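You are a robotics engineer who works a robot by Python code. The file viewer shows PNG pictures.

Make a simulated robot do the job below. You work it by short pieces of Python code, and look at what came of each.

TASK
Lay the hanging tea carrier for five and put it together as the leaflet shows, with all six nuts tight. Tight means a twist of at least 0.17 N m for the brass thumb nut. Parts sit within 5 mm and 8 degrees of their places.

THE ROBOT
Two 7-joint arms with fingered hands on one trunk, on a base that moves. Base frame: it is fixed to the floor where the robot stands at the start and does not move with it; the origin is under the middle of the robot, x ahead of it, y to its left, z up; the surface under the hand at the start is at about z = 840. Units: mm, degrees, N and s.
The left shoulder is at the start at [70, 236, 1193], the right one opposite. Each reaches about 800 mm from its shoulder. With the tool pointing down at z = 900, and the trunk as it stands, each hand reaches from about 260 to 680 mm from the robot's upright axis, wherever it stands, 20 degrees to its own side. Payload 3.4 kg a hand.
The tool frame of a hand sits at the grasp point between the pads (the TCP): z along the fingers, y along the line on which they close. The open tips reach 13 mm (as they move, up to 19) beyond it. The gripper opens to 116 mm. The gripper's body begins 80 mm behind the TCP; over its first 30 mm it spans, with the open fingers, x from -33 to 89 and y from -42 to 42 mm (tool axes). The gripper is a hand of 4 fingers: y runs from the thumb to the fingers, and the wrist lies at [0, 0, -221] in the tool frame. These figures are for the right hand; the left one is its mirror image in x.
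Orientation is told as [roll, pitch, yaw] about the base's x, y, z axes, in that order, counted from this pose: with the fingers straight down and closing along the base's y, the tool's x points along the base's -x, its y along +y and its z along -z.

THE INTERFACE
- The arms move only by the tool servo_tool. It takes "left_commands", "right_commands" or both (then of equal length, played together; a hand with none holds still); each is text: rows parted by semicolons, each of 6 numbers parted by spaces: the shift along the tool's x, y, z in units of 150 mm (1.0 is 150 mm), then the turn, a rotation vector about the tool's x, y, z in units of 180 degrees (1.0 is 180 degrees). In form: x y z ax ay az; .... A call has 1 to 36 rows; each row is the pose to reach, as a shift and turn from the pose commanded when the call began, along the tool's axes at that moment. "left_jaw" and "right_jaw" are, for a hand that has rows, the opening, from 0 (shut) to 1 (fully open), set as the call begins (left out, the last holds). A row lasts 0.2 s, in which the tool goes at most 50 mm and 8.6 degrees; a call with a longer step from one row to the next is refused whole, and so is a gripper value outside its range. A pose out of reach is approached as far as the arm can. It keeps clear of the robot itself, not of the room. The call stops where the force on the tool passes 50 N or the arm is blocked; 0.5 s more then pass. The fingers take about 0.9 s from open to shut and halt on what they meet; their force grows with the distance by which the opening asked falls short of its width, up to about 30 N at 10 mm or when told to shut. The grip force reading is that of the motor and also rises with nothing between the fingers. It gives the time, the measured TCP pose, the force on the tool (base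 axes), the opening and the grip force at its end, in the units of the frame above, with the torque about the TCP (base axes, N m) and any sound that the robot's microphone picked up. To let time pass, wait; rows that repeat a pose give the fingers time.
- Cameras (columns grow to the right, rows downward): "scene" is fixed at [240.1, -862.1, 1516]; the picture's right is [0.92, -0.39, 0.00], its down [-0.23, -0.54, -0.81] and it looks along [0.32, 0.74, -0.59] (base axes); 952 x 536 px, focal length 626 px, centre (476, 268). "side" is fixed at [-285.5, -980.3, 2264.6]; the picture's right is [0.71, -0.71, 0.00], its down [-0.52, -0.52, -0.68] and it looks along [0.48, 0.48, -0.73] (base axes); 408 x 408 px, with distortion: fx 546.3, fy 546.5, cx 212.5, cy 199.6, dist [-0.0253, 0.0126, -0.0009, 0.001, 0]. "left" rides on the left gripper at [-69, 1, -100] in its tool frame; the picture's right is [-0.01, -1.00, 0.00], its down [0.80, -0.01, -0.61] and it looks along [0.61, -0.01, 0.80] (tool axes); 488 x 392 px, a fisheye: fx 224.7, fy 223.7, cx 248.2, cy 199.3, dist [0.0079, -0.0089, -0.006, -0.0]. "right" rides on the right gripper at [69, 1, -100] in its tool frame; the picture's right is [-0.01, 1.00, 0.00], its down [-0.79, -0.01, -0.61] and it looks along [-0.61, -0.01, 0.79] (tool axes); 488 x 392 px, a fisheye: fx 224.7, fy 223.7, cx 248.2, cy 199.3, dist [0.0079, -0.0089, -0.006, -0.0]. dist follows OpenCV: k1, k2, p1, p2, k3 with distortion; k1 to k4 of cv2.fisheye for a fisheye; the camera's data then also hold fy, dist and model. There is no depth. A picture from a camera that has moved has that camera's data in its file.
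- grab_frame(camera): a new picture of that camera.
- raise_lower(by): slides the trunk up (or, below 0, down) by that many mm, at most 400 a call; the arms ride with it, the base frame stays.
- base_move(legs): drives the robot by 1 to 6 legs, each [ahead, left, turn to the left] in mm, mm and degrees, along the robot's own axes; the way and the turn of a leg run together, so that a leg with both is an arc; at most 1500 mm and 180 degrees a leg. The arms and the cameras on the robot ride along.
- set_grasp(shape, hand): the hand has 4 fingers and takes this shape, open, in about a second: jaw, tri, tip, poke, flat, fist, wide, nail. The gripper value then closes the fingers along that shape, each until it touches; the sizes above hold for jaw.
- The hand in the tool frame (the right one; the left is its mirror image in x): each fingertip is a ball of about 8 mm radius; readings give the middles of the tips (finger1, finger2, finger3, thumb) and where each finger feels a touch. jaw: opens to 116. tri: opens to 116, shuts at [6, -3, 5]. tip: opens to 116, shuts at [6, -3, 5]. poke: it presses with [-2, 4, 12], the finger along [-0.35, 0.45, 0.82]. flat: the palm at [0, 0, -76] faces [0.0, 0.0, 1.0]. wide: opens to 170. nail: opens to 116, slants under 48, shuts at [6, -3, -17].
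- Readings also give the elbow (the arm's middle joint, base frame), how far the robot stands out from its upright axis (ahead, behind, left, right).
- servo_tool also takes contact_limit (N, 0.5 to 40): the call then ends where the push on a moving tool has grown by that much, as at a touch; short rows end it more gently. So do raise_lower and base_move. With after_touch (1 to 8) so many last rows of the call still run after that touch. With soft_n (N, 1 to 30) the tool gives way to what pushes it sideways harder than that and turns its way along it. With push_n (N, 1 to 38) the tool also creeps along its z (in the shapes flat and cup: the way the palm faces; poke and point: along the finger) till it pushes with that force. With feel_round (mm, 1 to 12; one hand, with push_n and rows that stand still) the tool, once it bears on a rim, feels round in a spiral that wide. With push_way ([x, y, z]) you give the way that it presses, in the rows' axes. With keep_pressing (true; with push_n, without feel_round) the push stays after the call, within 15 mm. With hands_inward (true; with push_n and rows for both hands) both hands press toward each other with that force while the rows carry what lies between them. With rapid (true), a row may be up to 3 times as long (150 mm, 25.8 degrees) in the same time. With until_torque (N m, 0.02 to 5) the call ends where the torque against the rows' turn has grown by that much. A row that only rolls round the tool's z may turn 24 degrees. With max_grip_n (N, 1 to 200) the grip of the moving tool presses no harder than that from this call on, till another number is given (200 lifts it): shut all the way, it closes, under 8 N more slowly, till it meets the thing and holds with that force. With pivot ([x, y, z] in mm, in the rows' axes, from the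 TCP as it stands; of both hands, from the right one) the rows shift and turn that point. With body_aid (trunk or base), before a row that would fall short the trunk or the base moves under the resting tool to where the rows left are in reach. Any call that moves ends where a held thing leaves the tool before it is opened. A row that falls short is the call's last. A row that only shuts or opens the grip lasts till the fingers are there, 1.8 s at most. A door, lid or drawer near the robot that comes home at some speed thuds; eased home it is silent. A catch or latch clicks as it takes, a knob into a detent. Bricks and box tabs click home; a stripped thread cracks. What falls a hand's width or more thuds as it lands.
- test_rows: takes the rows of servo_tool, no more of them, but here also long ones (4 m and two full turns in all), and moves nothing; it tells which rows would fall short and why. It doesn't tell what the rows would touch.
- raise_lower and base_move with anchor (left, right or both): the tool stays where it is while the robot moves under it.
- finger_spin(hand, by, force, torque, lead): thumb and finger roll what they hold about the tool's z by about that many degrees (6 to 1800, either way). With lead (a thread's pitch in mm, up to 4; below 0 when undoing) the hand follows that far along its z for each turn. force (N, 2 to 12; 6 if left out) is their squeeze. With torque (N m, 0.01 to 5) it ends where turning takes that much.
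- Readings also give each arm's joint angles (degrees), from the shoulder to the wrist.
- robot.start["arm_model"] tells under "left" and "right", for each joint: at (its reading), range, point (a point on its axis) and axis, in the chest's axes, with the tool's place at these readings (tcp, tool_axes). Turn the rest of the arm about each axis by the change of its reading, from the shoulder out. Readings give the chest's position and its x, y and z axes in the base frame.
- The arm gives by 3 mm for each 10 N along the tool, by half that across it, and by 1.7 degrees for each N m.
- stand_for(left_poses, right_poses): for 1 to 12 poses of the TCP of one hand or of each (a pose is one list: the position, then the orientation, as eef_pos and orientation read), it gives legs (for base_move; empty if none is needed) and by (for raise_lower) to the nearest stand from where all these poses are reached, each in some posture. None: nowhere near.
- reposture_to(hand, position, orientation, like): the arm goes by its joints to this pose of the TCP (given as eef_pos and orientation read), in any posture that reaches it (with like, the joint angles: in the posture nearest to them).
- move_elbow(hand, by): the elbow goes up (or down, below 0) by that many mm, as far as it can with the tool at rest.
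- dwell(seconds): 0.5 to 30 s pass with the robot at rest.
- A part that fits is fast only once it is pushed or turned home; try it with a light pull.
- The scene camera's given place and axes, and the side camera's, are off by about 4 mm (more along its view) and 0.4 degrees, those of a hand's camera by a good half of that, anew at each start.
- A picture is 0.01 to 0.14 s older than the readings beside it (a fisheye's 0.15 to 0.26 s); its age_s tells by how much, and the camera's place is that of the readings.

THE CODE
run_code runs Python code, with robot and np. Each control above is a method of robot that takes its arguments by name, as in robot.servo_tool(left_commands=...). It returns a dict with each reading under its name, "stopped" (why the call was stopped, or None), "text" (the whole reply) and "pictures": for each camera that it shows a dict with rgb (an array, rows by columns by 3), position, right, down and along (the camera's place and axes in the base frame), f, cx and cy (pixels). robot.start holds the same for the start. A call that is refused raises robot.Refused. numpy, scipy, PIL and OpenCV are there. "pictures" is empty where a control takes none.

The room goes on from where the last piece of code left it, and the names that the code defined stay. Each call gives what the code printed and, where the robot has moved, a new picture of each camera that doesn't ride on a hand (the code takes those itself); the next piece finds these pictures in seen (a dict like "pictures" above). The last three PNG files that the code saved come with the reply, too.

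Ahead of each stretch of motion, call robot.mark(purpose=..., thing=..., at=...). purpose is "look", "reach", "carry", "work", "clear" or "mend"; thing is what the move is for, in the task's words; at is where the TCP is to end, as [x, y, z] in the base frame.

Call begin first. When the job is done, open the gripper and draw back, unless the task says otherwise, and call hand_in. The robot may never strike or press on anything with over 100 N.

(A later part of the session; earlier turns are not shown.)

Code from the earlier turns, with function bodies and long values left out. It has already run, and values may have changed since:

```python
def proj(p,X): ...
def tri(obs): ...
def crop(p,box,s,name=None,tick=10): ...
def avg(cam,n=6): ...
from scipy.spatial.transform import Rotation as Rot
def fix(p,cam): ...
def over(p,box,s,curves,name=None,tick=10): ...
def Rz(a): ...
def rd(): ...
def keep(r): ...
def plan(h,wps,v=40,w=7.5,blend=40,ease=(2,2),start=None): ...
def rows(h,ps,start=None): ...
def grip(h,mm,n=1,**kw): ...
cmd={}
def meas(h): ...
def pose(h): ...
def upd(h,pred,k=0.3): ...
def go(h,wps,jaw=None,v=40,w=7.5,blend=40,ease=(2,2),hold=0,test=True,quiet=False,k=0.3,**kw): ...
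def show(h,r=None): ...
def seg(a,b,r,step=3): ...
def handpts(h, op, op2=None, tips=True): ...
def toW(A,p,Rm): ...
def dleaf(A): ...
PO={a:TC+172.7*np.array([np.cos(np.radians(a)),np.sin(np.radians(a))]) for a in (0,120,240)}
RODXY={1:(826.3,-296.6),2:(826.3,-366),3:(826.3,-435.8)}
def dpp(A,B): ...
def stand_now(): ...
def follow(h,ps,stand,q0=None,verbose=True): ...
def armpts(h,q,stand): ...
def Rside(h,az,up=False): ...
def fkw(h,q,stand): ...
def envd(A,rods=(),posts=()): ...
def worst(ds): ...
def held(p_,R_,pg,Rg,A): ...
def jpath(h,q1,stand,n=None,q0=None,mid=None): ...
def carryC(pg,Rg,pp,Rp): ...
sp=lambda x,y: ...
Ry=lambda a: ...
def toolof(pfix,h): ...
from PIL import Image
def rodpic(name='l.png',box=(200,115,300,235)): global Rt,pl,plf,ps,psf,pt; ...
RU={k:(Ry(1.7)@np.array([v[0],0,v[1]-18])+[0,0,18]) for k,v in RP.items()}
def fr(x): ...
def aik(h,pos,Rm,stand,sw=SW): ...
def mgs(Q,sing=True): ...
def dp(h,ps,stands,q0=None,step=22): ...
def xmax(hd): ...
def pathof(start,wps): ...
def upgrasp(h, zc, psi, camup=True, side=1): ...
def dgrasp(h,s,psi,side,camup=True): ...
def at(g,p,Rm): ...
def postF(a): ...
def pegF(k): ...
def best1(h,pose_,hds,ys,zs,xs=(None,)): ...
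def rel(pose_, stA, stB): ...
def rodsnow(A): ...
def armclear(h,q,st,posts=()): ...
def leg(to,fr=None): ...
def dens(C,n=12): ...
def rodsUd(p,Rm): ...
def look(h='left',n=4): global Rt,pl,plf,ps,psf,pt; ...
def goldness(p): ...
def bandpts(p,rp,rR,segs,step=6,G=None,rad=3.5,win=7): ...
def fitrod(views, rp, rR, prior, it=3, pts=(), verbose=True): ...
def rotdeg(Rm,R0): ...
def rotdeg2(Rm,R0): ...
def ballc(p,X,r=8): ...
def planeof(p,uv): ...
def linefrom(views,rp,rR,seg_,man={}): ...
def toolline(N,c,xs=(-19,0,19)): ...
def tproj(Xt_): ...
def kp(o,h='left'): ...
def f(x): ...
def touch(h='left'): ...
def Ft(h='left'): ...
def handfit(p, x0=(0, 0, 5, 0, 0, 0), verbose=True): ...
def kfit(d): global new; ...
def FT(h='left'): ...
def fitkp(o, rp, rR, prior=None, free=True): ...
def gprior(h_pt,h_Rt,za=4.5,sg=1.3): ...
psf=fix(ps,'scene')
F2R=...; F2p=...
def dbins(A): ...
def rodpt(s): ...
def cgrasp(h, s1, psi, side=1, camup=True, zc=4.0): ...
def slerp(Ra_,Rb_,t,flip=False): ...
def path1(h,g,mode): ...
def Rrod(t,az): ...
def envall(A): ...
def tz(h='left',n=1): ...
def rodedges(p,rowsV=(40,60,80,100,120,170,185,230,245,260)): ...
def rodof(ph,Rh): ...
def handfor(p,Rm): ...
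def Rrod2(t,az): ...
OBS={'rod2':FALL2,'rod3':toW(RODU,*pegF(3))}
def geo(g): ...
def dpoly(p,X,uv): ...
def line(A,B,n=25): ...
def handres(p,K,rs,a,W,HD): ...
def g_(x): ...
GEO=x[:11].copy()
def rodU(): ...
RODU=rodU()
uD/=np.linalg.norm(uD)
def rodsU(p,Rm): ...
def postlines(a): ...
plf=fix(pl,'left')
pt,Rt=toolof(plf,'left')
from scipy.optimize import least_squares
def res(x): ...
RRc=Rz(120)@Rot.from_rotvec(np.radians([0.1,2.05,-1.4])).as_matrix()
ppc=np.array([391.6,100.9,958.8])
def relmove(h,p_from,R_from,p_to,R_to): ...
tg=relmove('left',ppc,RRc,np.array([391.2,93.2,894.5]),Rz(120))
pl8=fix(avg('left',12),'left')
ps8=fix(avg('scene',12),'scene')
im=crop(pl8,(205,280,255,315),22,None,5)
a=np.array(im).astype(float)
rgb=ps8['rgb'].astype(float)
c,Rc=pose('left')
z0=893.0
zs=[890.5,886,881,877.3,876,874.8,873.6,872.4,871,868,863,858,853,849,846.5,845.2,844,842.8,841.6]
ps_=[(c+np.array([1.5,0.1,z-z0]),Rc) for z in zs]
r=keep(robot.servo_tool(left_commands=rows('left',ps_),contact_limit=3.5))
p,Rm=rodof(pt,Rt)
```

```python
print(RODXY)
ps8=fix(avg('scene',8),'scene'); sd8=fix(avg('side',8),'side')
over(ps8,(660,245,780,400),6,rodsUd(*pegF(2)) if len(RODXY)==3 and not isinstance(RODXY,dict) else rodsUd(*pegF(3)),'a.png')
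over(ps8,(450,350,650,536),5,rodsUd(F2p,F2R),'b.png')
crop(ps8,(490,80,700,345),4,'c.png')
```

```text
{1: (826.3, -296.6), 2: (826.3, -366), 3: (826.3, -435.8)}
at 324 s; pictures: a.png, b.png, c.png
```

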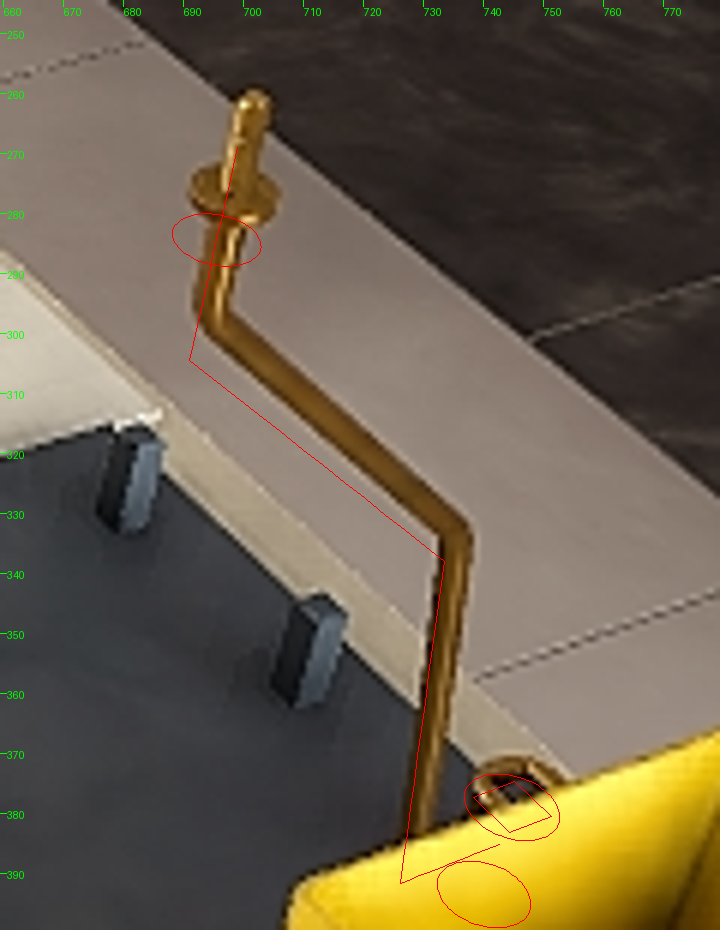

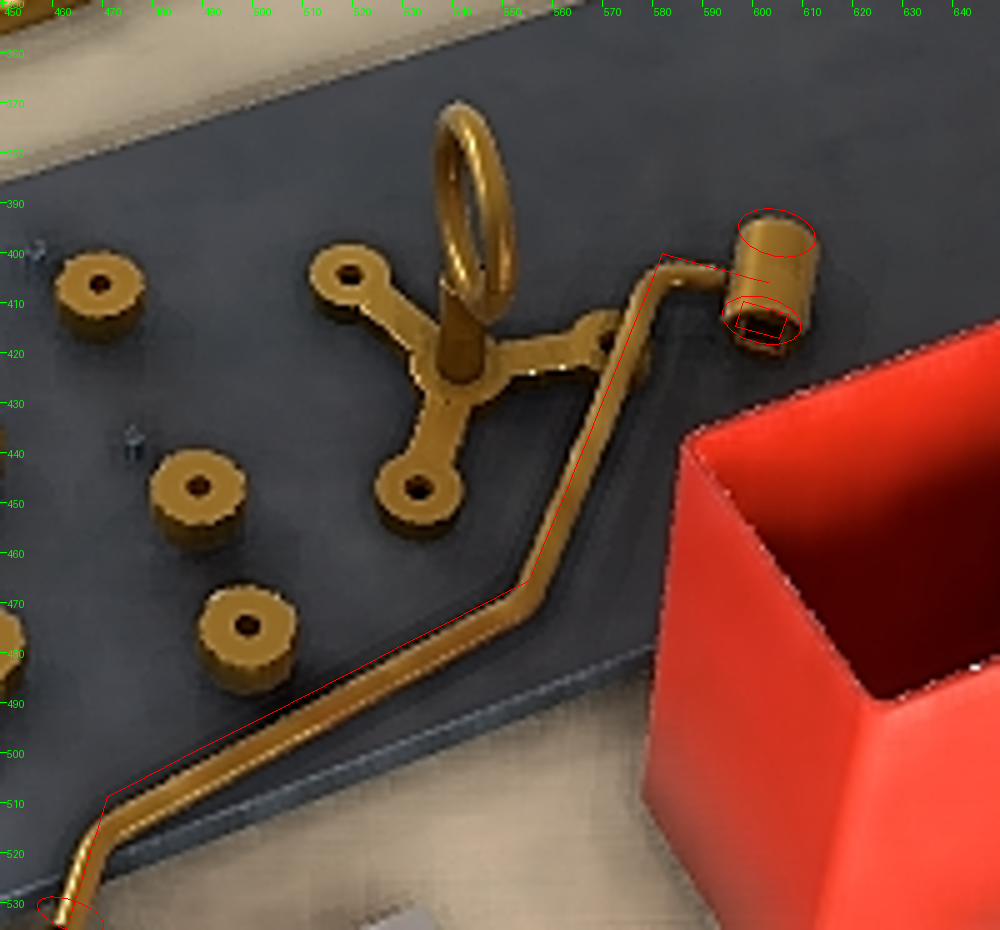

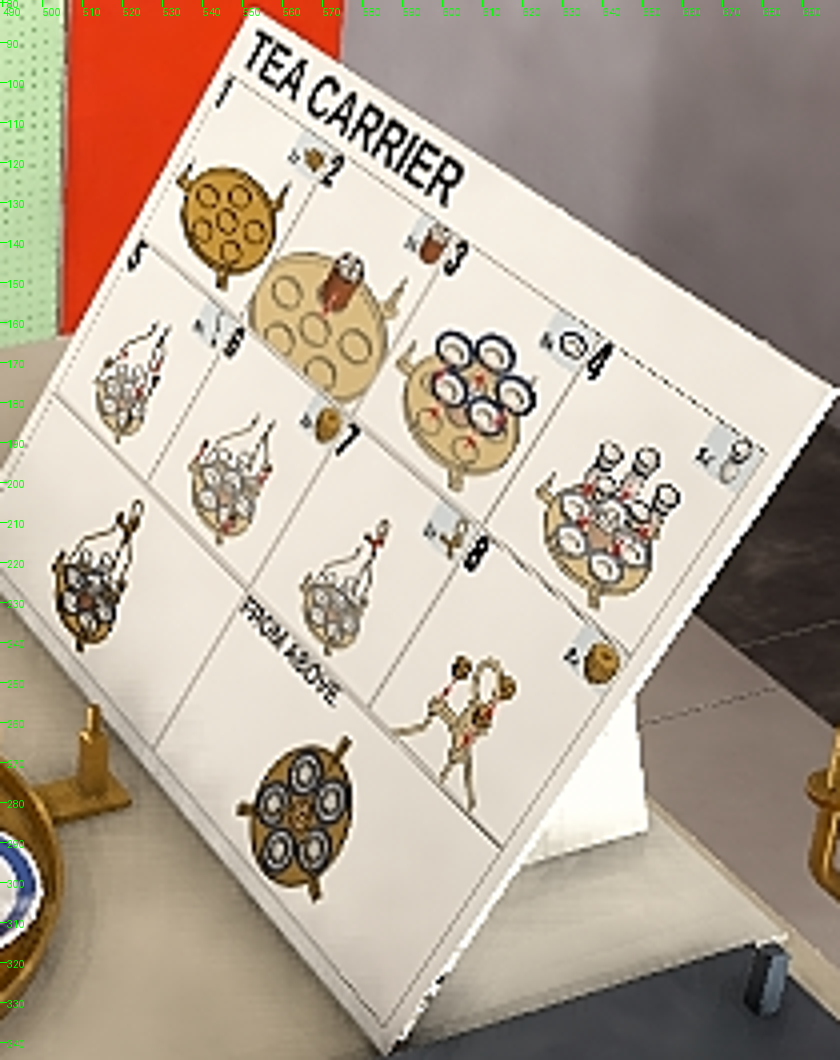

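```python
def pgrasp(h,s=6.,tau=10.,off=1.4):
    # single pair (the one away from the camera) on the diagonal just above b1; camera on the outer side
    P=rodpt(s); n=np.array([uD[2],0,-uD[0]])
    z=np.array([np.sin(np.radians(tau)),0,-np.cos(np.radians(tau))]); xo=np.array([np.cos(np.radians(tau)),0,np.sin(np.radians(tau))])
    x=xo if h=='right' else -xo; Rm=np.array([x,np.cross(z,x),z]).T
    ball=P-off*n
    return ball+19*xo-4.2*z,Rm
def dself(h,g,op=7,op2=None):
    A=toW(handpts(h,op if op2 is None else op2,op,tips=False),*g); B=RODU[(RODU[:,2]>150)|(RODU[:,2]<100)]
    return round(dpp(A,B),1)
for tau in (0,10,15,20,25): print(tau,dself('left',pgrasp('left',6,tau)))
P3=(np.array([822,-437,849.]),Ry(-1.))
def seqA(h,tau):
    g=pgrasp(h,6,tau); W=[(822,-437,849),(822,-437,895),(745,-390,900),(670,-320,900),(650,-190,900),(650,-56,897),(650,-56,844)]
    out=[]
    for a,b in zip(W[:-1],W[1:]):
        for t in (0,.33,.67): out.append(at(g,np.array(a)+(np.array(b)-a)*t,np.eye(3)))
    return out+[at(g,np.array(W[-1],float),np.eye(3))]
res=[]
for h,hds,ys in (('left',(-15,-30,-45,-60,-75),range(-700,-350,50)),('right',(15,30,45,60,75),range(-350,1,50))):
  for tau in (10,18):
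    sq=seqA(h,tau)
    for hd in hds:
        for y in ys:
            for z in (1200,1280,1360,1420):
                st=(xmax(hd),y,hd,z)
                Q0=aik(h,*sq[0],st); Q1=aik(h,*sq[-1],st)
                if Q0 is None or Q1 is None or mgs(Q0).max()<5 or mgs(Q1).max()<5: continue
                m,Q=dp(h,sq,st)
                if m>0: res.append((round(m),h,tau,np.round(st),Q[0].round(),Q[-1].round()))
res.sort(key=lambda a:-a[0])
for h in('left','right'):
    for r in [r for r in res if r[1]==h][:14]: print(r)
```

```text
0 17.9
10 16.5
15 7.6
20 -0.9
25 -1.1
(25, 'left', 18, array([ -12., -550.,  -45., 1360.]), array([ 28.,  42.,  13.,  54.,  24., -77., 103.]), array([-36.,  45.,  73.,  57.,  55., -74.,  61.]))
(25, 'left', 18, array([  -6., -400.,  -60., 1420.]), array([ 20.,  37.,  24.,  52.,  16., -72., 113.]), array([-32.,  18.,  82.,  80.,  41., -75.,  70.]))
(24, 'left', 18, array([ -12., -500.,  -45., 1360.]), array([ 33.,  39.,   6.,  52.,  23., -77., 109.]), array([-36.,  39.,  70.,  72.,  52., -76.,  71.]))
(24, 'left', 18, array([ -12., -450.,  -45., 1360.]), array([ 40.,  36.,  -2.,  48.,  22., -76., 113.]), array([-35.,  35.,  65.,  83.,  49., -78.,  80.]))
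(24, 'left', 18, array([  -6., -500.,  -60., 1420.]), array([  8.,  39.,  40.,  57.,  19., -72., 101.]), array([-31.,  32.,  98.,  51.,  39., -73.,  49.]))
(24, 'left', 18, array([  -6., -450.,  -60., 1420.]), array([ 13.,  38.,  32.,  56.,  17., -72., 107.]), array([-31.,  23.,  90.,  68.,  40., -75.,  60.]))
(24, 'left', 18, array([  10., -450.,  -75., 1420.]), array([-12.,  35.,  61.,  67.,  23., -75., 104.]), array([-38.,  20., 114.,  53.,  39., -74.,  46.]))
(24, 'left', 18, array([  10., -400.,  -75., 1420.]), array([ -7.,  36.,  53.,  67.,  21., -75., 110.]), array([-38.,  11., 102.,  70.,  44., -74.,  59.]))
(23, 'left', 18, array([  -6., -450.,  -60., 1360.]), array([  2.,  52.,  21.,  66.,  38., -77., 120.]), array([-37.,  23.,  91.,  77.,  45., -82.,  66.]))
(23, 'left', 18, array([  -6., -400.,  -60., 1360.]), array([ 13.,  50.,  13.,  63.,  33., -78., 123.]), array([-39.,  19.,  84.,  88.,  46., -82.,  76.]))
(22, 'left', 10, array([  10., -400.,  -75., 1420.]), array([ -9.,  48.,  42.,  54.,  37., -76., 112.]), array([-40.,  18., 101.,  63.,  40., -80.,  61.]))
(22, 'left', 18, array([  -6., -600.,  -30., 1280.]), array([ 54.,  40., -20.,  46.,  35., -81., 105.]), array([-23.,  63.,  52.,  56.,  62., -80.,  66.]))
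(22, 'left', 18, array([ -12., -550.,  -45., 1200.]), array([ 117.,   18.,  125.,   66., -127.,  -50.,   65.]), array([ 142.,   56.,   88.,   69., -115.,  -60.,   11.]))
(22, 'left', 18, array([  -6., -500.,  -60., 1360.]), array([ -4.,  50.,  33.,  67.,  36., -78., 112.]), array([-40.,  30.,  95.,  62.,  47., -79.,  57.]))
(25, 'right', 18, array([  -6., -250.,   30., 1200.]), array([ 90.,  58., -90.,  50., -97.,  73., -67.]), array([  89.,   19.,  -90.,   62., -108.,   84.,  -16.]))
(25, 'right', 18, array([  -6., -350.,   60., 1420.]), array([ -11.,   58.,   17.,   57., -126.,   60.,  -65.]), array([  47.,   39.,  -57.,   62., -138.,   73.,   -9.]))
(25, 'right', 18, array([  -6., -300.,   60., 1360.]), array([ -21.,   56.,   40.,   65., -130.,   71.,  -72.]), array([  38.,   52.,  -46.,   84., -136.,   83.,   -8.]))
(24, 'right', 10, array([  -6., -350.,   60., 1360.]), array([  -3.,   63.,   18.,   53., -123.,   75.,  -70.]), array([  50.,   42.,  -50.,   64., -130.,   83.,  -16.]))
(24, 'right', 10, array([  -6., -250.,   60., 1200.]), array([ 29., 110., -61.,  58., -60.,  65., -80.]), array([-38., 119.,  22.,  96., -79.,  67.,  -9.]))
(24, 'right', 10, array([  10., -350.,   75., 1420.]), array([ -28.,   48.,   56.,   51., -132.,   71.,  -81.]), array([  11.,   50.,  -12.,   77., -139.,   81.,  -16.]))
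(24, 'right', 18, array([  -6., -250.,   30., 1280.]), array([  76.,   55.,  -82.,   46., -100.,   65.,  -68.]), array([  82.,   17.,  -92.,   59., -112.,   77.,  -15.]))
(24, 'right', 18, array([ -12., -300.,   45., 1360.]), array([  24.,   57.,  -10.,   54., -131.,   69.,  -69.]), array([  57.,   27.,  -62.,   61., -138.,   80.,  -15.]))
(24, 'right', 18, array([ -12., -250.,   45., 1360.]), array([  19.,   55.,    7.,   52., -137.,   71.,  -78.]), array([  50.,   37.,  -57.,   75., -139.,   82.,  -15.]))
(24, 'right', 18, array([ -12., -200.,   45., 1360.]), array([  17.,   55.,   16.,   46., -138.,   71.,  -87.]), array([  41.,   45.,  -49.,   85., -140.,   84.,  -16.]))
(24, 'right', 18, array([  -6., -350.,   60., 1360.]), array([ -18.,   59.,   30.,   67., -129.,   70.,  -63.]), array([  46.,   43.,  -50.,   72., -139.,   83.,  -10.]))
(22, 'right', 10, array([  -6., -300.,   60., 1360.]), array([ -11.,   63.,   27.,   51., -122.,   75.,  -76.]), array([  38.,   49.,  -40.,   77., -131.,   85.,  -16.]))
(22, 'right', 18, array([ -12., -350.,   45., 1280.]), array([  34.,   61.,  -17.,   63., -129.,   80.,  -61.]), array([  76.,   22.,  -80.,   52., -120.,   81.,  -14.]))
(22, 'right', 18, array([  -6., -300.,   60., 1420.]), array([ -15.,   56.,   28.,   54., -128.,   61.,  -74.]), array([  36.,   48.,  -48.,   75., -140.,   75.,   -8.]))
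at 324 s; pictures: none, as the robot has not moved
```

```python
stA=(-12,-500,-45,1360); st0=stand_now(); print(st0)
OBS['rod1']=toW(RODU,np.array([*PO[120],844.]),Rz(120)@Ry(-1.5))
OBS['rod3']=toW(RODU,*P3)
gA=pgrasp('left',6,7); G3=at(gA,*P3)
pre=(G3[0]+[-25,0,235],G3[1]); pre0=rel(pre,stA,st0); print(pre0[0])
c,Rc=pose('left'); zt=Rc[:,2]
w1=c-24*zt; w2=c-60*zt+np.array([-12,22,45])
wps=[(w1,Rc,10),(w2,Rc,30),(pre0[0]+[-35,10,15],slerp(Rc,pre0[1],.55),40),pre0]
pl_=plan('left',wps,v=35)
print(len(pl_))
for p_,R_ in pl_:
    d=envall(toW(handpts('left',12),p_,R_)); print(p_.round(),{k:round(v) for k,v in d.items() if v<60})
o=follow('left',pl_,st0)
print(robot.test_rows(left_commands=rows('left',pl_))['text'])
m,Q=dp('left',[pre,G3]+seqA('left',7),stA,step=40); print(m,Q[[0,1,-1]].round())
```

```text
(-276.4, -310.9, -15.2, 1194.2)
[ 364.50541338  128.75025394 1052.62570735]
15
[400.  49. 952.] {'glass': 10, 'table': 59, 'rod1': 3}
[380.  46. 961.] {'glass': 20, 'rod1': 19}
[356.  51. 986.] {'glass': 43, 'rod1': 40}
[ 342.   66. 1008.] {'rod1': 58}
[ 339.   81. 1021.] {}
[ 337.   95. 1032.] {}
[ 334.  109. 1044.] {}
[ 333.  121. 1053.] {}
[ 335.  129. 1059.] {}
[ 338.  133. 1062.] {}
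[ 343.  134. 1061.] {}
[ 350.  133. 1059.] {}
[ 357.  131. 1056.] {}
[ 362.  129. 1054.] {}
[ 365.  129. 1053.] {}
    [ -4.  21.  11.  98. -51. -31. 150.] 0.0
    [-14.  24.  14. 113. -41. -38. 144.] 0.0
    [-16.  37.  22. 123.  -9. -58. 131.] 0.0
    [ -8.  45.  28. 121.  14. -76. 123.] 0.0
    [  4.  54.  26. 110.  29. -92. 120.] 0.0
    [  25.   59.   12.   94.   38. -103.  119.] 0.0
    [  49.   54.   -3.   71.   36. -111.  113.] 0.0
    [  62.   51.  -11.   56.   34. -113.  110.] 0.0
    [  62.   51.  -11.   56.   34. -113.  110.] 0.0
every row is in reach
left fingertips at the last pose, as now bent (base frame): [[378.0, 147.0, 1051.0], [345.0, 128.0, 1046.0], [354.0, 113.0, 1046.0], [386.0, 132.0, 1052.0]]
Traceback (most recent call last):
  File "code166", line 15, in <module>
    m,Q=dp('left',[pre,G3]+seqA('left',7),stA,step=40); print(m,Q[[0,1,-1]].round())
                                                                ~^^^^^^^^^^
TypeError: 'NoneType' object is not subscriptable
at 324 s; pictures: scene, side
```

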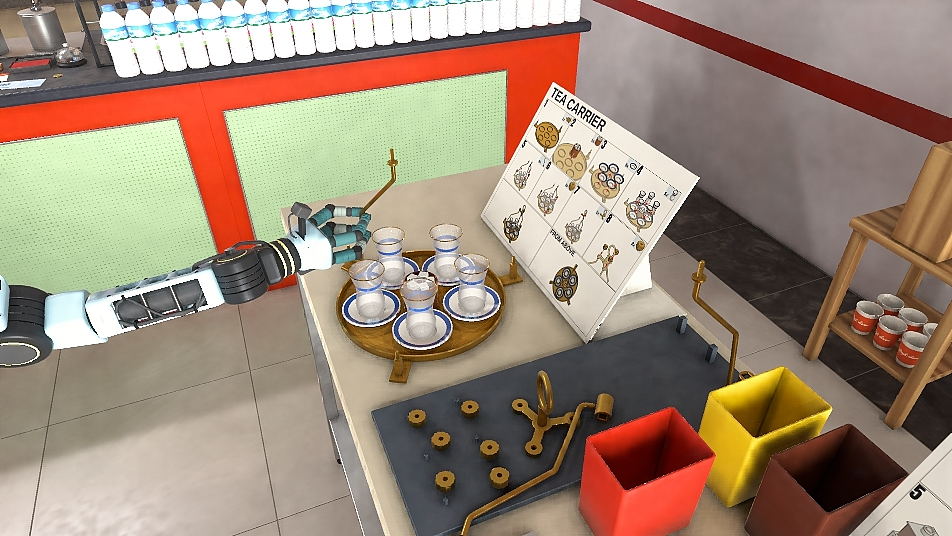

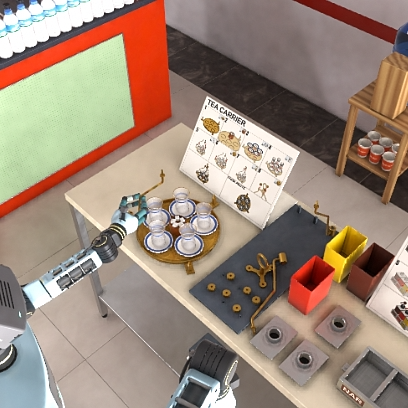

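```python
def vert(h,az,tilt=0):
    # fingers down, camera toward azimuth az, back of the hand leaning away from the camera by tilt
    x=np.array([1.,0,0])*(1 if h=='right' else -1); z=np.array([0,0,-1.]); return Rz(az)@Ry(-tilt)@np.array([x,np.cross(z,x),z]).T
print(F2p,F2R.round(2))
# rod 2 after the drag
Rl=np.array([[np.cos(np.radians(-24)),np.sin(np.radians(-24)),0],[0,0,1.],[0,0,0]]); Rl[2]=np.cross(Rl[0],Rl[1]); Rl=Rl.T; print('lying z axis az',np.degrees(np.arctan2(Rl[1,2],Rl[0,2])))
L2=(np.array([735,-315,859.5]),Rl)
gS=cgrasp('left',-52,80,1); g0=cgrasp('left',-50,0,1)
keyp={'D1':(np.array([641,-401,864.]),vert('left',-39)),'D2':(np.array([745,-335,880.]),vert('left',-24)),'G2':at(gS,*L2),
 'park':at(gS,np.array([*PO[240],844.]),Rz(150)),'parkH':at(gS,np.array([*PO[240],900.]),Rz(150)),'re':at(g0,np.array([*PO[240],844.]),Rz(150)),'fin':at(g0,np.array([*PO[240],844.]),Rz(240))}
for hd,y in ((-45,-500),(-45,-560),(-60,-420),(-60,-480),(-60,-540),(-75,-420),(-75,-480)):
    o=[]
    for z in (1280,1340,1400):
        m,Q=dp('left',seqA('left',7),(xmax(hd),y,hd,z)); o.append(round(m))
    print(hd,y,'rod3',o,end=' | ')
    for k,v in keyp.items():
        o=[]
        for z in (1200,1300,1400):
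            Q=aik('left',*v,(xmax(hd),y,hd,z))
            if Q is None: o.append(-99); continue
            m=mgs(Q); m[Q[:,1]>85]-=50; o.append(round(m.max()))
        print(k,o,end=' ')
    print()
```

```text
[ 636.70559342 -376.24877279  860.00168077] [[ 0.77  0.01 -0.63]
 [-0.62 -0.15 -0.77]
 [-0.1   0.99 -0.11]]
lying z axis az -114.00000000000001
-45 -500 rod3 [12, -2, -99] | D1 [26, 35, 33] D2 [26, 0, -99] G2 [21, 32, -99] park [8, 17, 26] parkH [-4, 12, 21] re [7, 8, 21] fin [3, 14, 24] 
-45 -560 rod3 [14, 5, -99] | D1 [26, 35, 32] D2 [20, -99, -99] G2 [21, 32, -99] park [5, 13, 25] parkH [-3, 9, 17] re [13, 14, 25] fin [5, 12, 21] 
-60 -420 rod3 [17, 14, 10] | D1 [26, 37, 44] D2 [25, 27, -99] G2 [21, 31, 19] park [5, 15, 17] parkH [-5, 9, 16] re [3, 4, 14] fin [1, 10, 19] 
-60 -480 rod3 [9, 14, 14] | D1 [23, 32, 44] D2 [26, 23, -99] G2 [21, 31, 20] park [-1, 9, 21] parkH [-7, 3, 14] re [7, 9, 14] fin [2, 6, 16] 
-60 -540 rod3 [9, 8, -99] | D1 [27, 29, 42] D2 [26, 13, -99] G2 [24, 32, 16] park [-5, 5, 17] parkH [-7, -1, 10] re [11, 13, 17] fin [7, 11, 17] 
-75 -420 rod3 [6, 12, 19] | D1 [33, 26, 39] D2 [34, 32, -2] G2 [30, 25, 32] park [-8, 5, 15] parkH [-99, -2, 10] re [-5, -1, 7] fin [-13, 5, 12] 
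-75 -480 rod3 [6, 12, -2] | D1 [39, 27, 38] D2 [30, 28, -99] G2 [37, 23, 29] park [-10, 0, 13] parkH [-12, -7, 6] re [0, 5, 14] fin [-6, 4, 11]
at 324 s; pictures: none, as the robot has not moved
```

```python
stA=(-6,-440,-60,1345)
G3=at(gA,*P3); pre=(G3[0]+[-35,0,185],vert('left',0,22)); pre0=rel(pre,stA,st0); print(pre0[0])
c,Rc=pose('left'); zt=Rc[:,2]
w1=c-24*zt; w2=c-62*zt+np.array([-12,24,42])
wps=[(w1,Rc,10),(w2,Rc,30),pre0]
pl_=plan('left',wps,v=35); o=follow('left',pl_,st0)
print(worst([envall(toW(handpts('left',12),p_,R_)) for p_,R_ in pl_[1:]]))
Q=aik('left',*pre,stA); print(mgs(Q).max())
robot.mark(purpose='clear',thing='first rod',at=[float(x) for x in pre0[0]])
grip('left',11.5,1)
look('left'); crop(plf,(150,100,350,330),4,'a.png'); print(tz())
```

```text
[ 259.8021529   225.79967036 1017.62570735]
    [ -4.  21.  11.  98. -51. -31. 150.] 0.0
    [-14.  24.  14. 113. -42. -37. 144.] 0.0
    [-18.  31.  21. 123. -17. -55. 135.] 0.0
    [-15.  36.  29. 124.   2. -71. 129.] 0.0
    [ -9.  41.  35. 118.  16. -86. 125.] 0.0
    [ -2.  47.  38. 108.  26. -99. 123.] 0.0
    [   5.   54.   37.   96.   32. -107.  121.] 0.0
    [   6.   55.   37.   93.   33. -109.  121.] 0.0
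{'leaf': 302, 'glass': 20, 'bins': 497, 'table': 67, 'spider': 360, 'rod2': 432, 'rod3': 525, 'rod1': 18}
30.850540096899977
t 325.2  | pos [411.4, 52.7, 951.2] ori [81.1, -79.1, -59.6] F [0.1, -0.4, 0.2] T [0.02, -0.02, 0.01] w 9.8 grip 0.0 q [ -2.  22.  11.  96. -50. -30. 150.]
      left_mean force: [0.22, -0.47, -0.25]
None
at 325 s; pictures: scene, side, a.png
```

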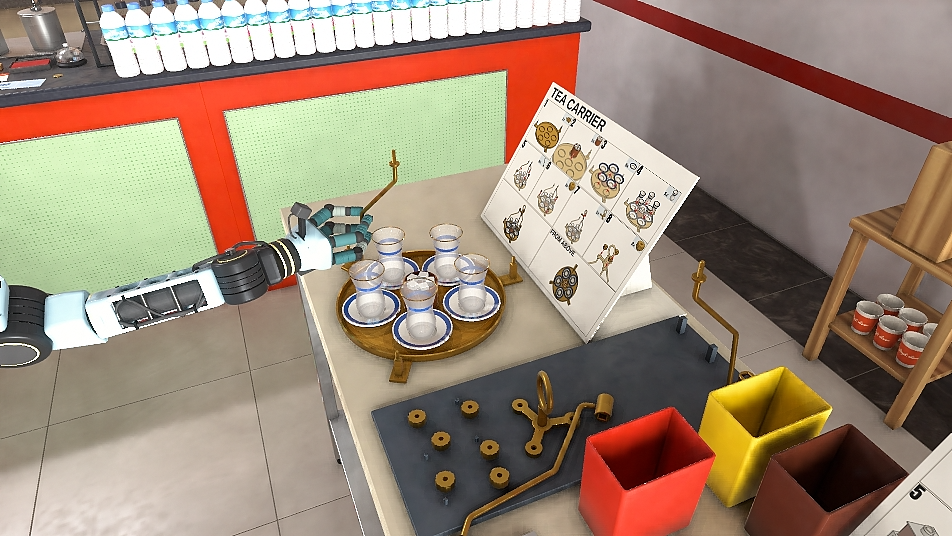

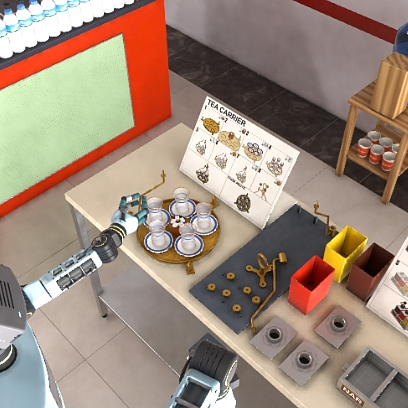

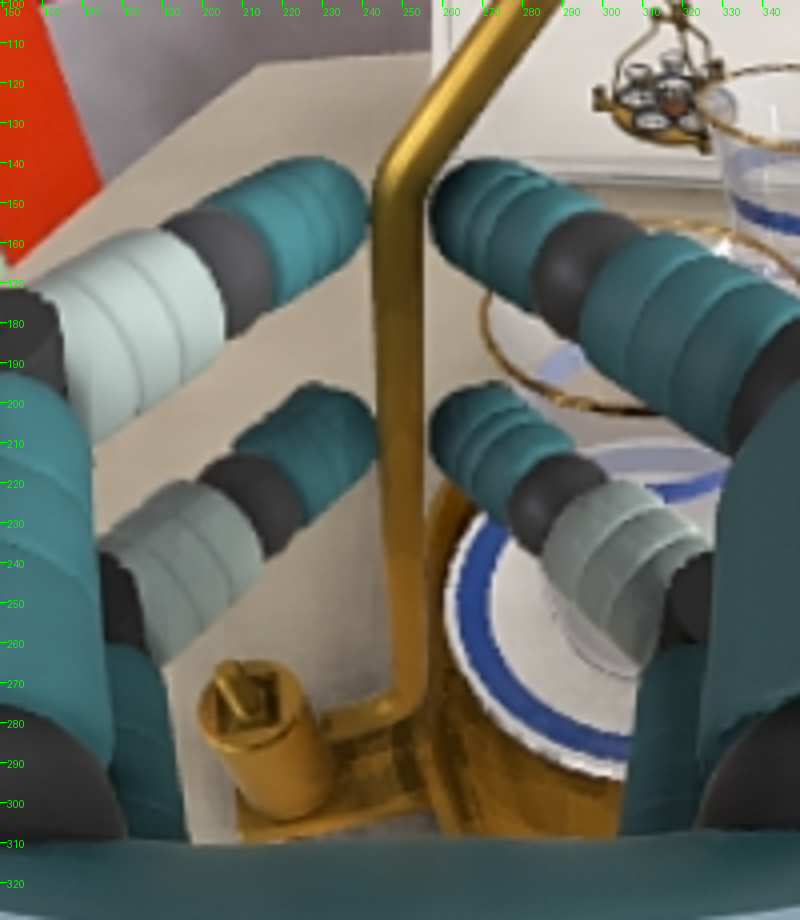

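```python
go('left',wps,v=35,ease=(2,2))
robot.mark(purpose='reach',thing='third rod on its peg',at=[float(x) for x in pre[0]])
r=keep(robot.raise_lower(by=float(stA[3]-rd()['chest position'][2]))); cmd.clear(); show('left')
ps8=fix(avg('scene',8),'scene'); sd8=fix(avg('side',8),'side')
over(ps8,(325,135,425,285),7,rodsUd(np.array([*PO[120],844.]),Rz(120)),'a.png')
print(leg(stA[:3]), rd()['right_eef_pos'])
```

```text
t 328.5  | pos [259.5, 228.2, 1017.2] ori [-0.3, -22.1, 44.5] F [1.0, 0.4, -0.9] T [0.01, 0.02, 0.03] w 10.1 grip 0.1 q [   4.   56.   38.   93.   36. -108.  122.]
t 330.7  | pos [260.8, 228.4, 1166.8] ori [-0.2, -22.2, 44.5] F [0.7, 0.6, 0.6] T [0.0, 0.0, -0.02] w 10.1 grip 0.1 q [   3.   57.   38.   93.   36. -107.  122.]
[302.03645585957867, 64.65085878658307, -44.8] [19.3, -679.8, 1323.6]
at 331 s; pictures: scene, side, a.png
```

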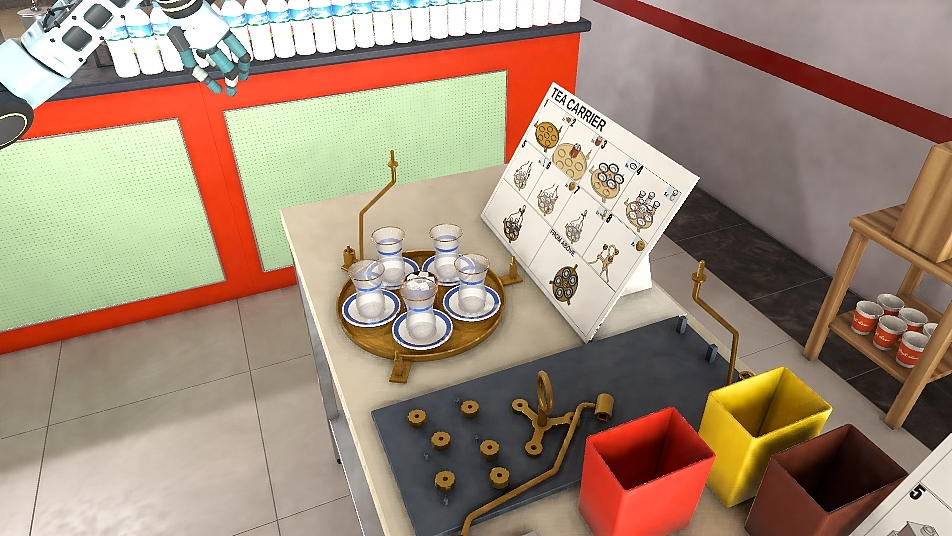

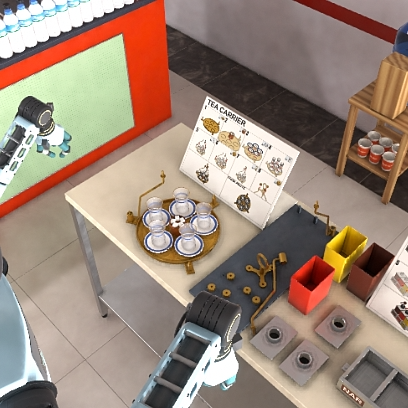

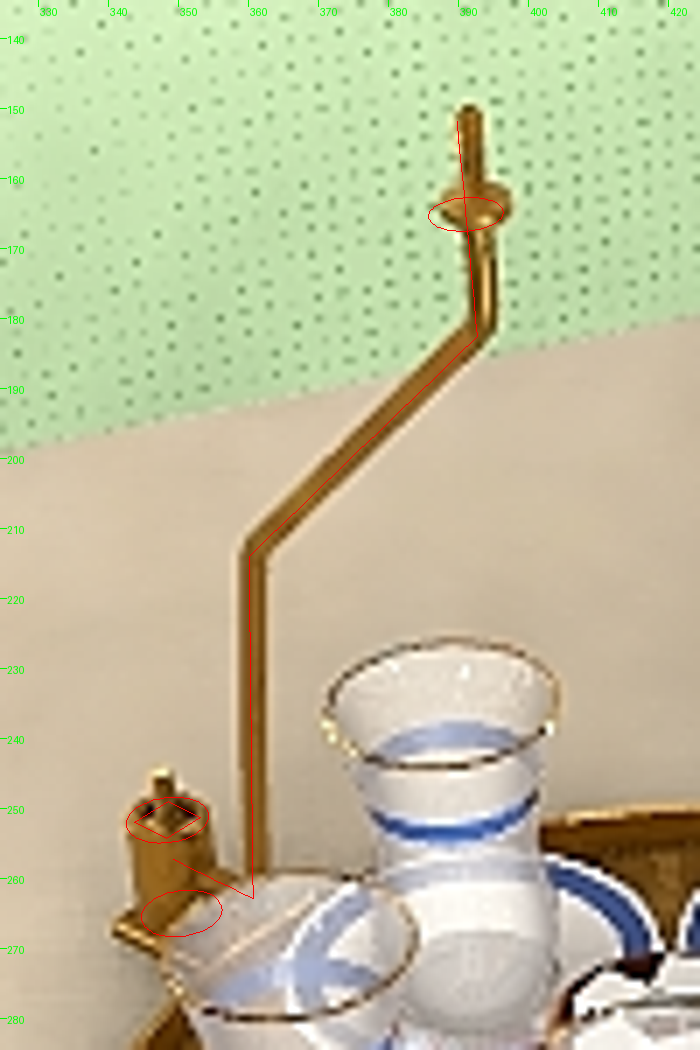

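```python
r=keep(robot.base_move(legs=[leg(stA[:3])])); cmd.clear(); show('left'); print(rd()['robot x, y, heading'],stand_now())
look('left')
over(plf,(0,0,488,392),2.4,rodsUd(*P3),'a.png',tick=20)
```

```text
t 333.3  | pos [750.1, -430.4, 1168.1] ori [-0.3, -22.3, -0.3] F [-0.2, 0.0, 0.6] T [0.02, 0.01, 0.01] w 10.1 grip 0.1 q [   3.   57.   38.   93.   36. -108.  122.]
[-9.5, -437.7, -60.0] (-12.2, -435.4, -60.0, 1343.7)
at 333 s; pictures: scene, side, a.png
```

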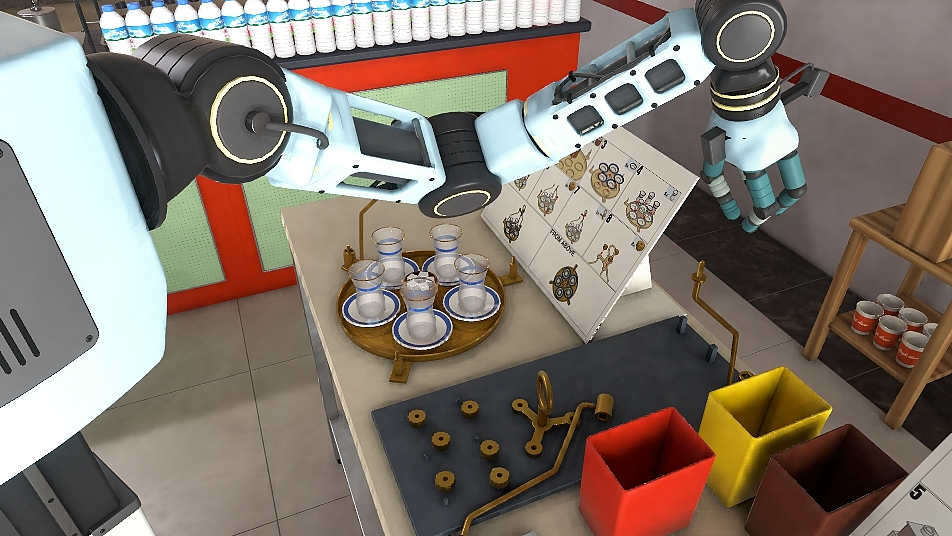

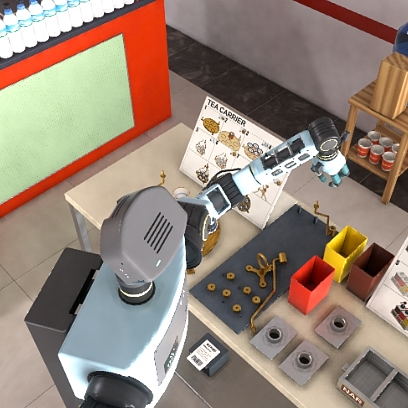

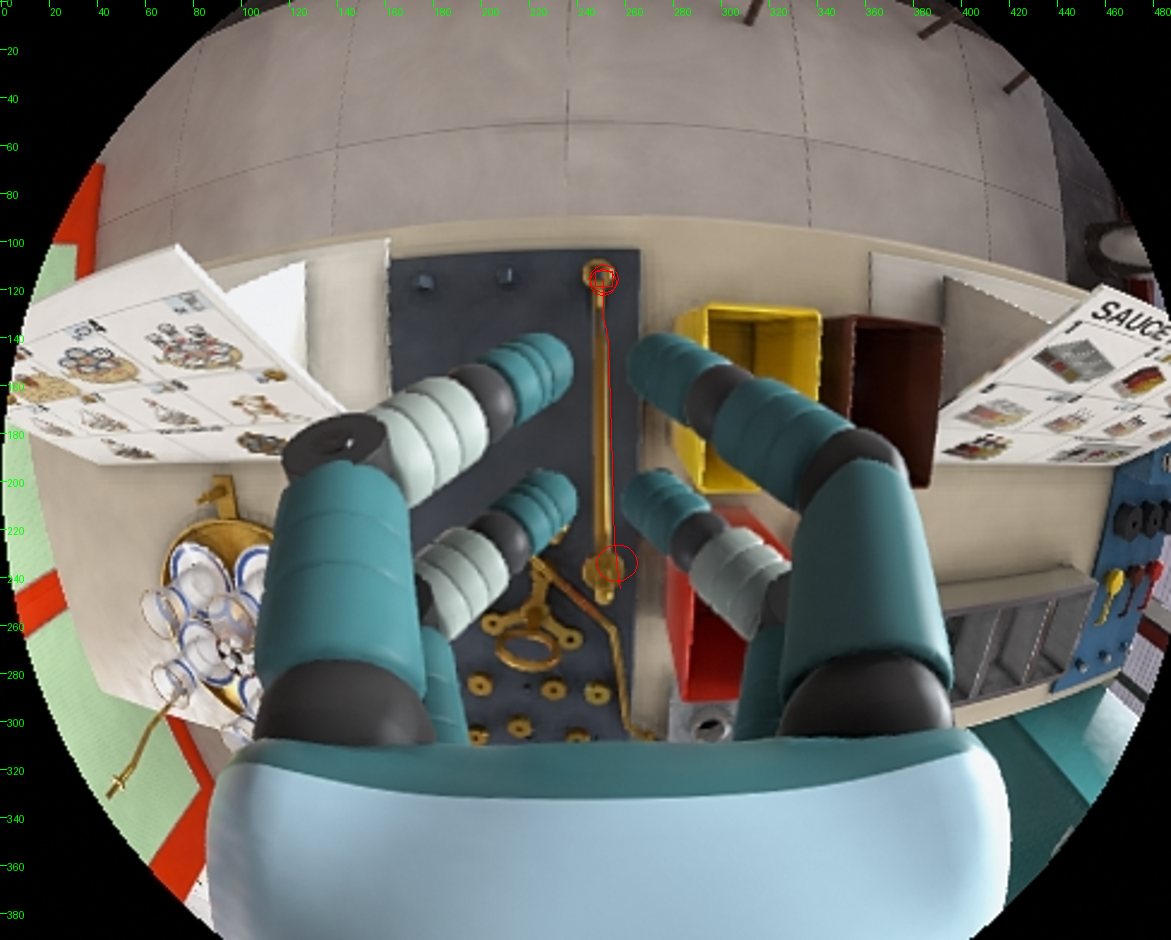

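```python
print(rd()['left_elbow'])
plf=fix(avg('left',8),'left'); psf=fix(avg('scene',8),'scene'); sd8=fix(avg('side',8),'side')
crop(plf,(220,95,290,260),6,'a.png'); crop(psf,(680,250,770,395),7,'b.png'); crop(sd8,(300,195,345,250),16,'c.png')
```

```text
[451.1, -287.3, 1212.8]
at 333 s; pictures: a.png, b.png, c.png
```

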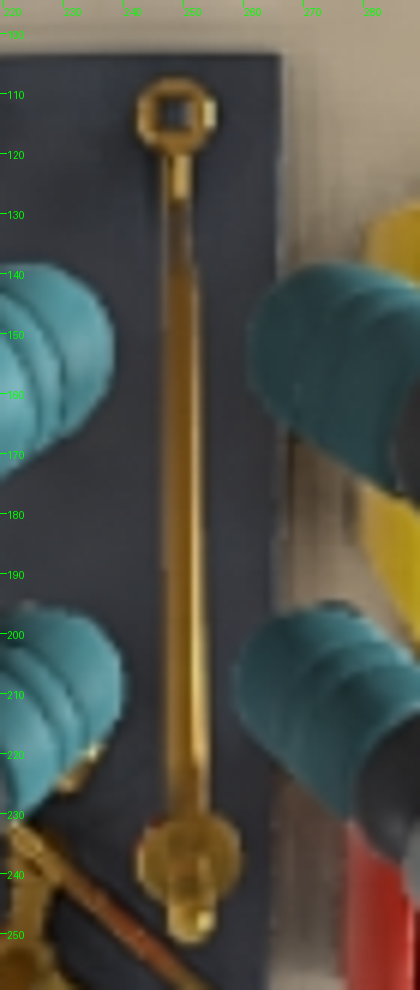

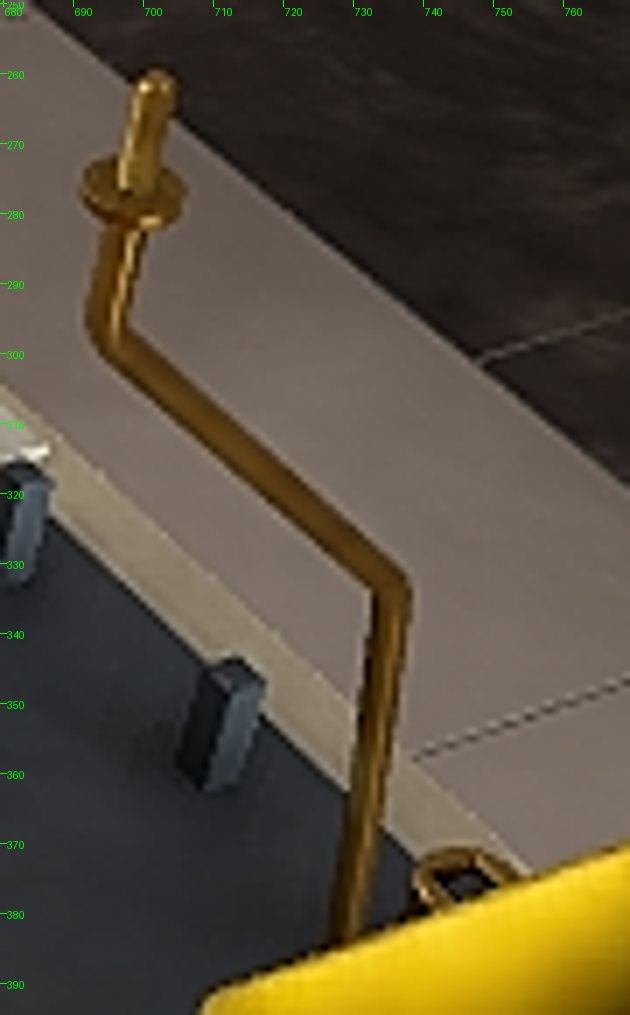

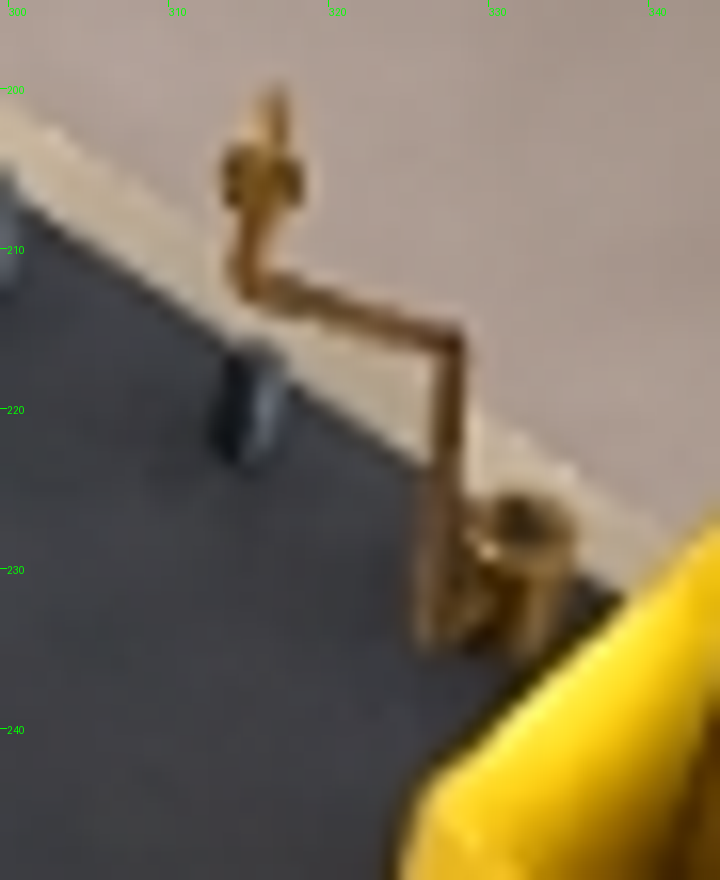

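```python
KH={'sock':(248.6,113.3),'low':(248.8,127),'b1':(249.2,139),'col':(250.8,237.3),'tip':(251.2,247.2)}
KS={'sock':(745.7,376),'b1':(735.6,333.5),'b2':(694.4,297.5),'col':(698.7,277),'tip':(701.7,261.5)}
KD={'sock':(332.1,227.6),'b1':(327.7,215.6),'b2':(315,212),'col':(315.9,205.5),'tip':(316.8,200.6),'low':(326.6,233.5)}
K1={'sock':(348.3,251.3),'b1':(360.5,213),'b2':(393.7,181.5),'col':(392.4,164),'tip':(391.4,150.3)}
for k in ['sock','low','b1','b2','col','tip']:
    o=[(pic,*K[k]) for pic,K in((plf,KH),(psf,KS),(sd8,KD)) if k in K]; X,e=tri(o); print(k,X.round(1),e)
def mk(g): return {'sock':np.array([0,0,g[8]]),'low':np.array([g[0],0,g[1]]),'b1':np.array([g[2],0,g[3]]),'b2':np.array([g[4],0,g[5]]),'col':np.array([g[4],0,g[6]]),'tip':np.array([g[4],0,g[7]])}
def res(x):
    M=mk(GEO[:9]+x[:9]); p3=P3[0]+x[9:12]; R3=Rot.from_rotvec(np.radians(x[12:15])).as_matrix()
    p1=np.array([*PO[120],843.5])+x[15:18]; R1=Rz(120)@Rot.from_rotvec(np.radians(x[18:21])).as_matrix(); hb=x[21:24]
    r=[]
    for k,v in KH.items(): r+=list((proj(plf,(p3+R3@M[k]-hb)[None])[0]-v)/(1 if k in('low','b1') else .5))
    for k,v in KS.items(): r+=list((proj(psf,(p3+R3@M[k])[None])[0]-v)/.6)
    for k,v in KD.items(): r+=list((proj(sd8,(p3+R3@M[k])[None])[0]-v)/.6)
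    for k,v in K1.items(): r+=list((proj(psf,(p1+R1@M[k])[None])[0]-v)/.5)
    r+=list(x[:9]/[1.5,1.5,2,3,3,4,4,4,1])+[(p3[2]-849)/2]+list(x[15:18]/[.7,.7,1])+[x[12]/1,x[13]/1.5,x[14]/2,x[18]/.7,(x[19]+1)/1,x[20]/2]+list(hb/3)
    return np.array(r)
s=least_squares(res,np.zeros(24)); x=s.x; print((GEO[:9]+x[:9]).round(1)); print('p3',(P3[0]+x[9:12]).round(1),x[12:15].round(1),'rod1',x[15:21].round(1),'hb',x[21:].round(1)); print(s.fun.round(1))
```

```text
sock [ 827.3 -434.   876.7] [1.9, 0.2, 1.7]
low [ 802.  -433.5  866.8] [0.7, 0.7]
b1 [ 779.6 -433.5  973.8] [2.2, 1.2, 1.2]
b2 [ 692.7 -436.  1061.4] [0.5, 0.5]
col [ 689.1 -434.8 1092.7] [4.2, 2.3, 2.0]
tip [ 688.9 -434.3 1113.5] [3.8, 1.8, 2.1]
[ -26.7   18.1  -45.3  126.4 -131.1  214.4  244.3  265.5   29.6]
p3 [ 827.  -436.   849.3] [-0.5 -1.1  0.7] rod1 [-0.1  0.3  0.8  0.3 -0.3 -0.1] hb [ 1.5 -4.1 -6.4]
[-0.7  0.3 -0.4  1.5 -0.2  0.4  0.4 -1.4  0.3  0.6  1.1 -0.2  0.4 -0.5
 -1.   0.  -0.3 -0.4  0.5 -0.1 -0.2 -0.2  0.1  0.5 -0.8  0.5 -0.3  0.
 -0.3  0.   0.1  1.2  0.3  0.3 -0.1  0.5  0.3 -0.3 -0.  -0.7 -0.2  0.9
  1.7  0.6 -0.1  0.4 -0.4  0.7  0.7  0.6 -0.1  0.2 -0.1  0.4  0.8 -0.5
 -0.8  0.3  0.4  0.7 -0.   0.5 -1.4 -2.1]
at 333 s; pictures: none, as the robot has not moved
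```

```python
RU0=dict(RU); M=mk(GEO[:9]+x[:9]); RU.update(M); RU['arm']=np.array([0,0,RU['low'][2]])
uD=(RU['b2']-RU['b1'])/np.linalg.norm(RU['b2']-RU['b1']); uU=(RU['b1']-RU['low'])/np.linalg.norm(RU['b1']-RU['low'])
RODU=np.vstack([seg((0,0,6),(0,0,24),11),seg(RU['arm'],RU['low'],3.5),seg(RU['low'],RU['b1'],3.5),seg(RU['b1'],RU['b2'],3.5),seg(RU['b2'],RU['tip'],3.5),[[*RU['col'],8]]])
P3=(P3[0]+x[9:12],Rot.from_rotvec(np.radians(x[12:15])).as_matrix()); hb=x[21:24].copy()
OBS['rod1']=toW(RODU,np.array([*PO[120],844.]),Rz(120)); OBS['rod3']=toW(RODU,*P3)
st=stand_now()
gA=pgrasp('left',4.5,6); print('self',dself('left',gA))
G3=at(gA,P3[0]-hb,P3[1]); print(G3[0])
hov=(G3[0]+[3,0,22],G3[1])
pl_=plan('left',[(hov[0]+[3,0,50],hov[1],40),hov],v=35)
print(worst([envall(toW(handpts('left',22),p_+hb,R_)) for p_,R_ in pl_]))
W=[(827,-436,849),(827,-436,897),(745,-390,903),(670,-320,903),(650,-190,903),(650,-56,897),(650,-56,844)]
cw=[(*at(gA,np.array(w)-hb,np.eye(3)),20) for w in W]
pl2=plan('left',cw,v=30,start=hov)
o=follow('left',pl_+pl2,st)
for (q,e),(p_,R_) in list(zip(o,pl_+pl2))[::4]:
    A=armpts('left',q,st); print(p_.round(),q.round(),round(e,1),'rod1',round(dpp(A,OBS['rod1'])),'leaf',round(dleaf(A)))
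allp=pl_+pl2; t=robot.test_rows(left_commands=rows('left',allp[::2][:36])); print(t['text'])
```

```text
self 16.3
[ 791.84238436 -431.09694017  989.90790439]
{'leaf': 112, 'glass': 336, 'bins': 41, 'table': 146, 'spider': 221, 'rod2': 184, 'rod3': 13, 'rod1': 445}
    [   5.   57.   35.   89.   37. -106.  122.] 0.0
    [ 30.  57.  13.  49.  35. -93. 110.] 0.0
    [ 32.  55.  10.  43.  34. -89. 108.] 0.0
    [  -4.   47.   43.   85.   36. -107.  114.] 0.0
    [ -22.   33.   64.  105.   37. -113.  107.] 0.0
    [ -32.   30.   81.   98.   40. -110.   90.] 0.0
    [ -40.   35.   92.   77.   42. -102.   73.] 0.0
    [-37.  34.  89.  69.  41. -94.  69.] 0.0
[ 755. -430. 1158.] [   5.   57.   35.   89.   37. -106.  122.] 0.0 rod1 227 leaf 285
[ 796. -431. 1045.] [ 30.  57.  13.  49.  35. -93. 110.] 0.0 rod1 288 leaf 192
[ 794. -432. 1012.] [ 32.  55.  10.  43.  34. -89. 108.] 0.0 rod1 296 leaf 172
[ 711. -383. 1044.] [  -4.   47.   43.   85.   36. -107.  114.] 0.0 rod1 208 leaf 198
[ 635. -297. 1044.] [ -22.   33.   64.  105.   37. -113.  107.] 0.0 rod1 182 leaf 226
[ 618. -181. 1044.] [ -32.   30.   81.   98.   40. -110.   90.] 0.0 rod1 144 leaf 237
[ 617.  -65. 1038.] [ -40.   35.   92.   77.   42. -102.   73.] 0.0 rod1 98 leaf 234
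every row is in reach
left fingertips at the last pose, as now bent (base frame): [[637.0, -40.0, 992.0], [599.0, -41.0, 989.0], [599.0, -68.0, 988.0], [637.0, -68.0, 992.0]]
at 333 s; pictures: scene, side
```

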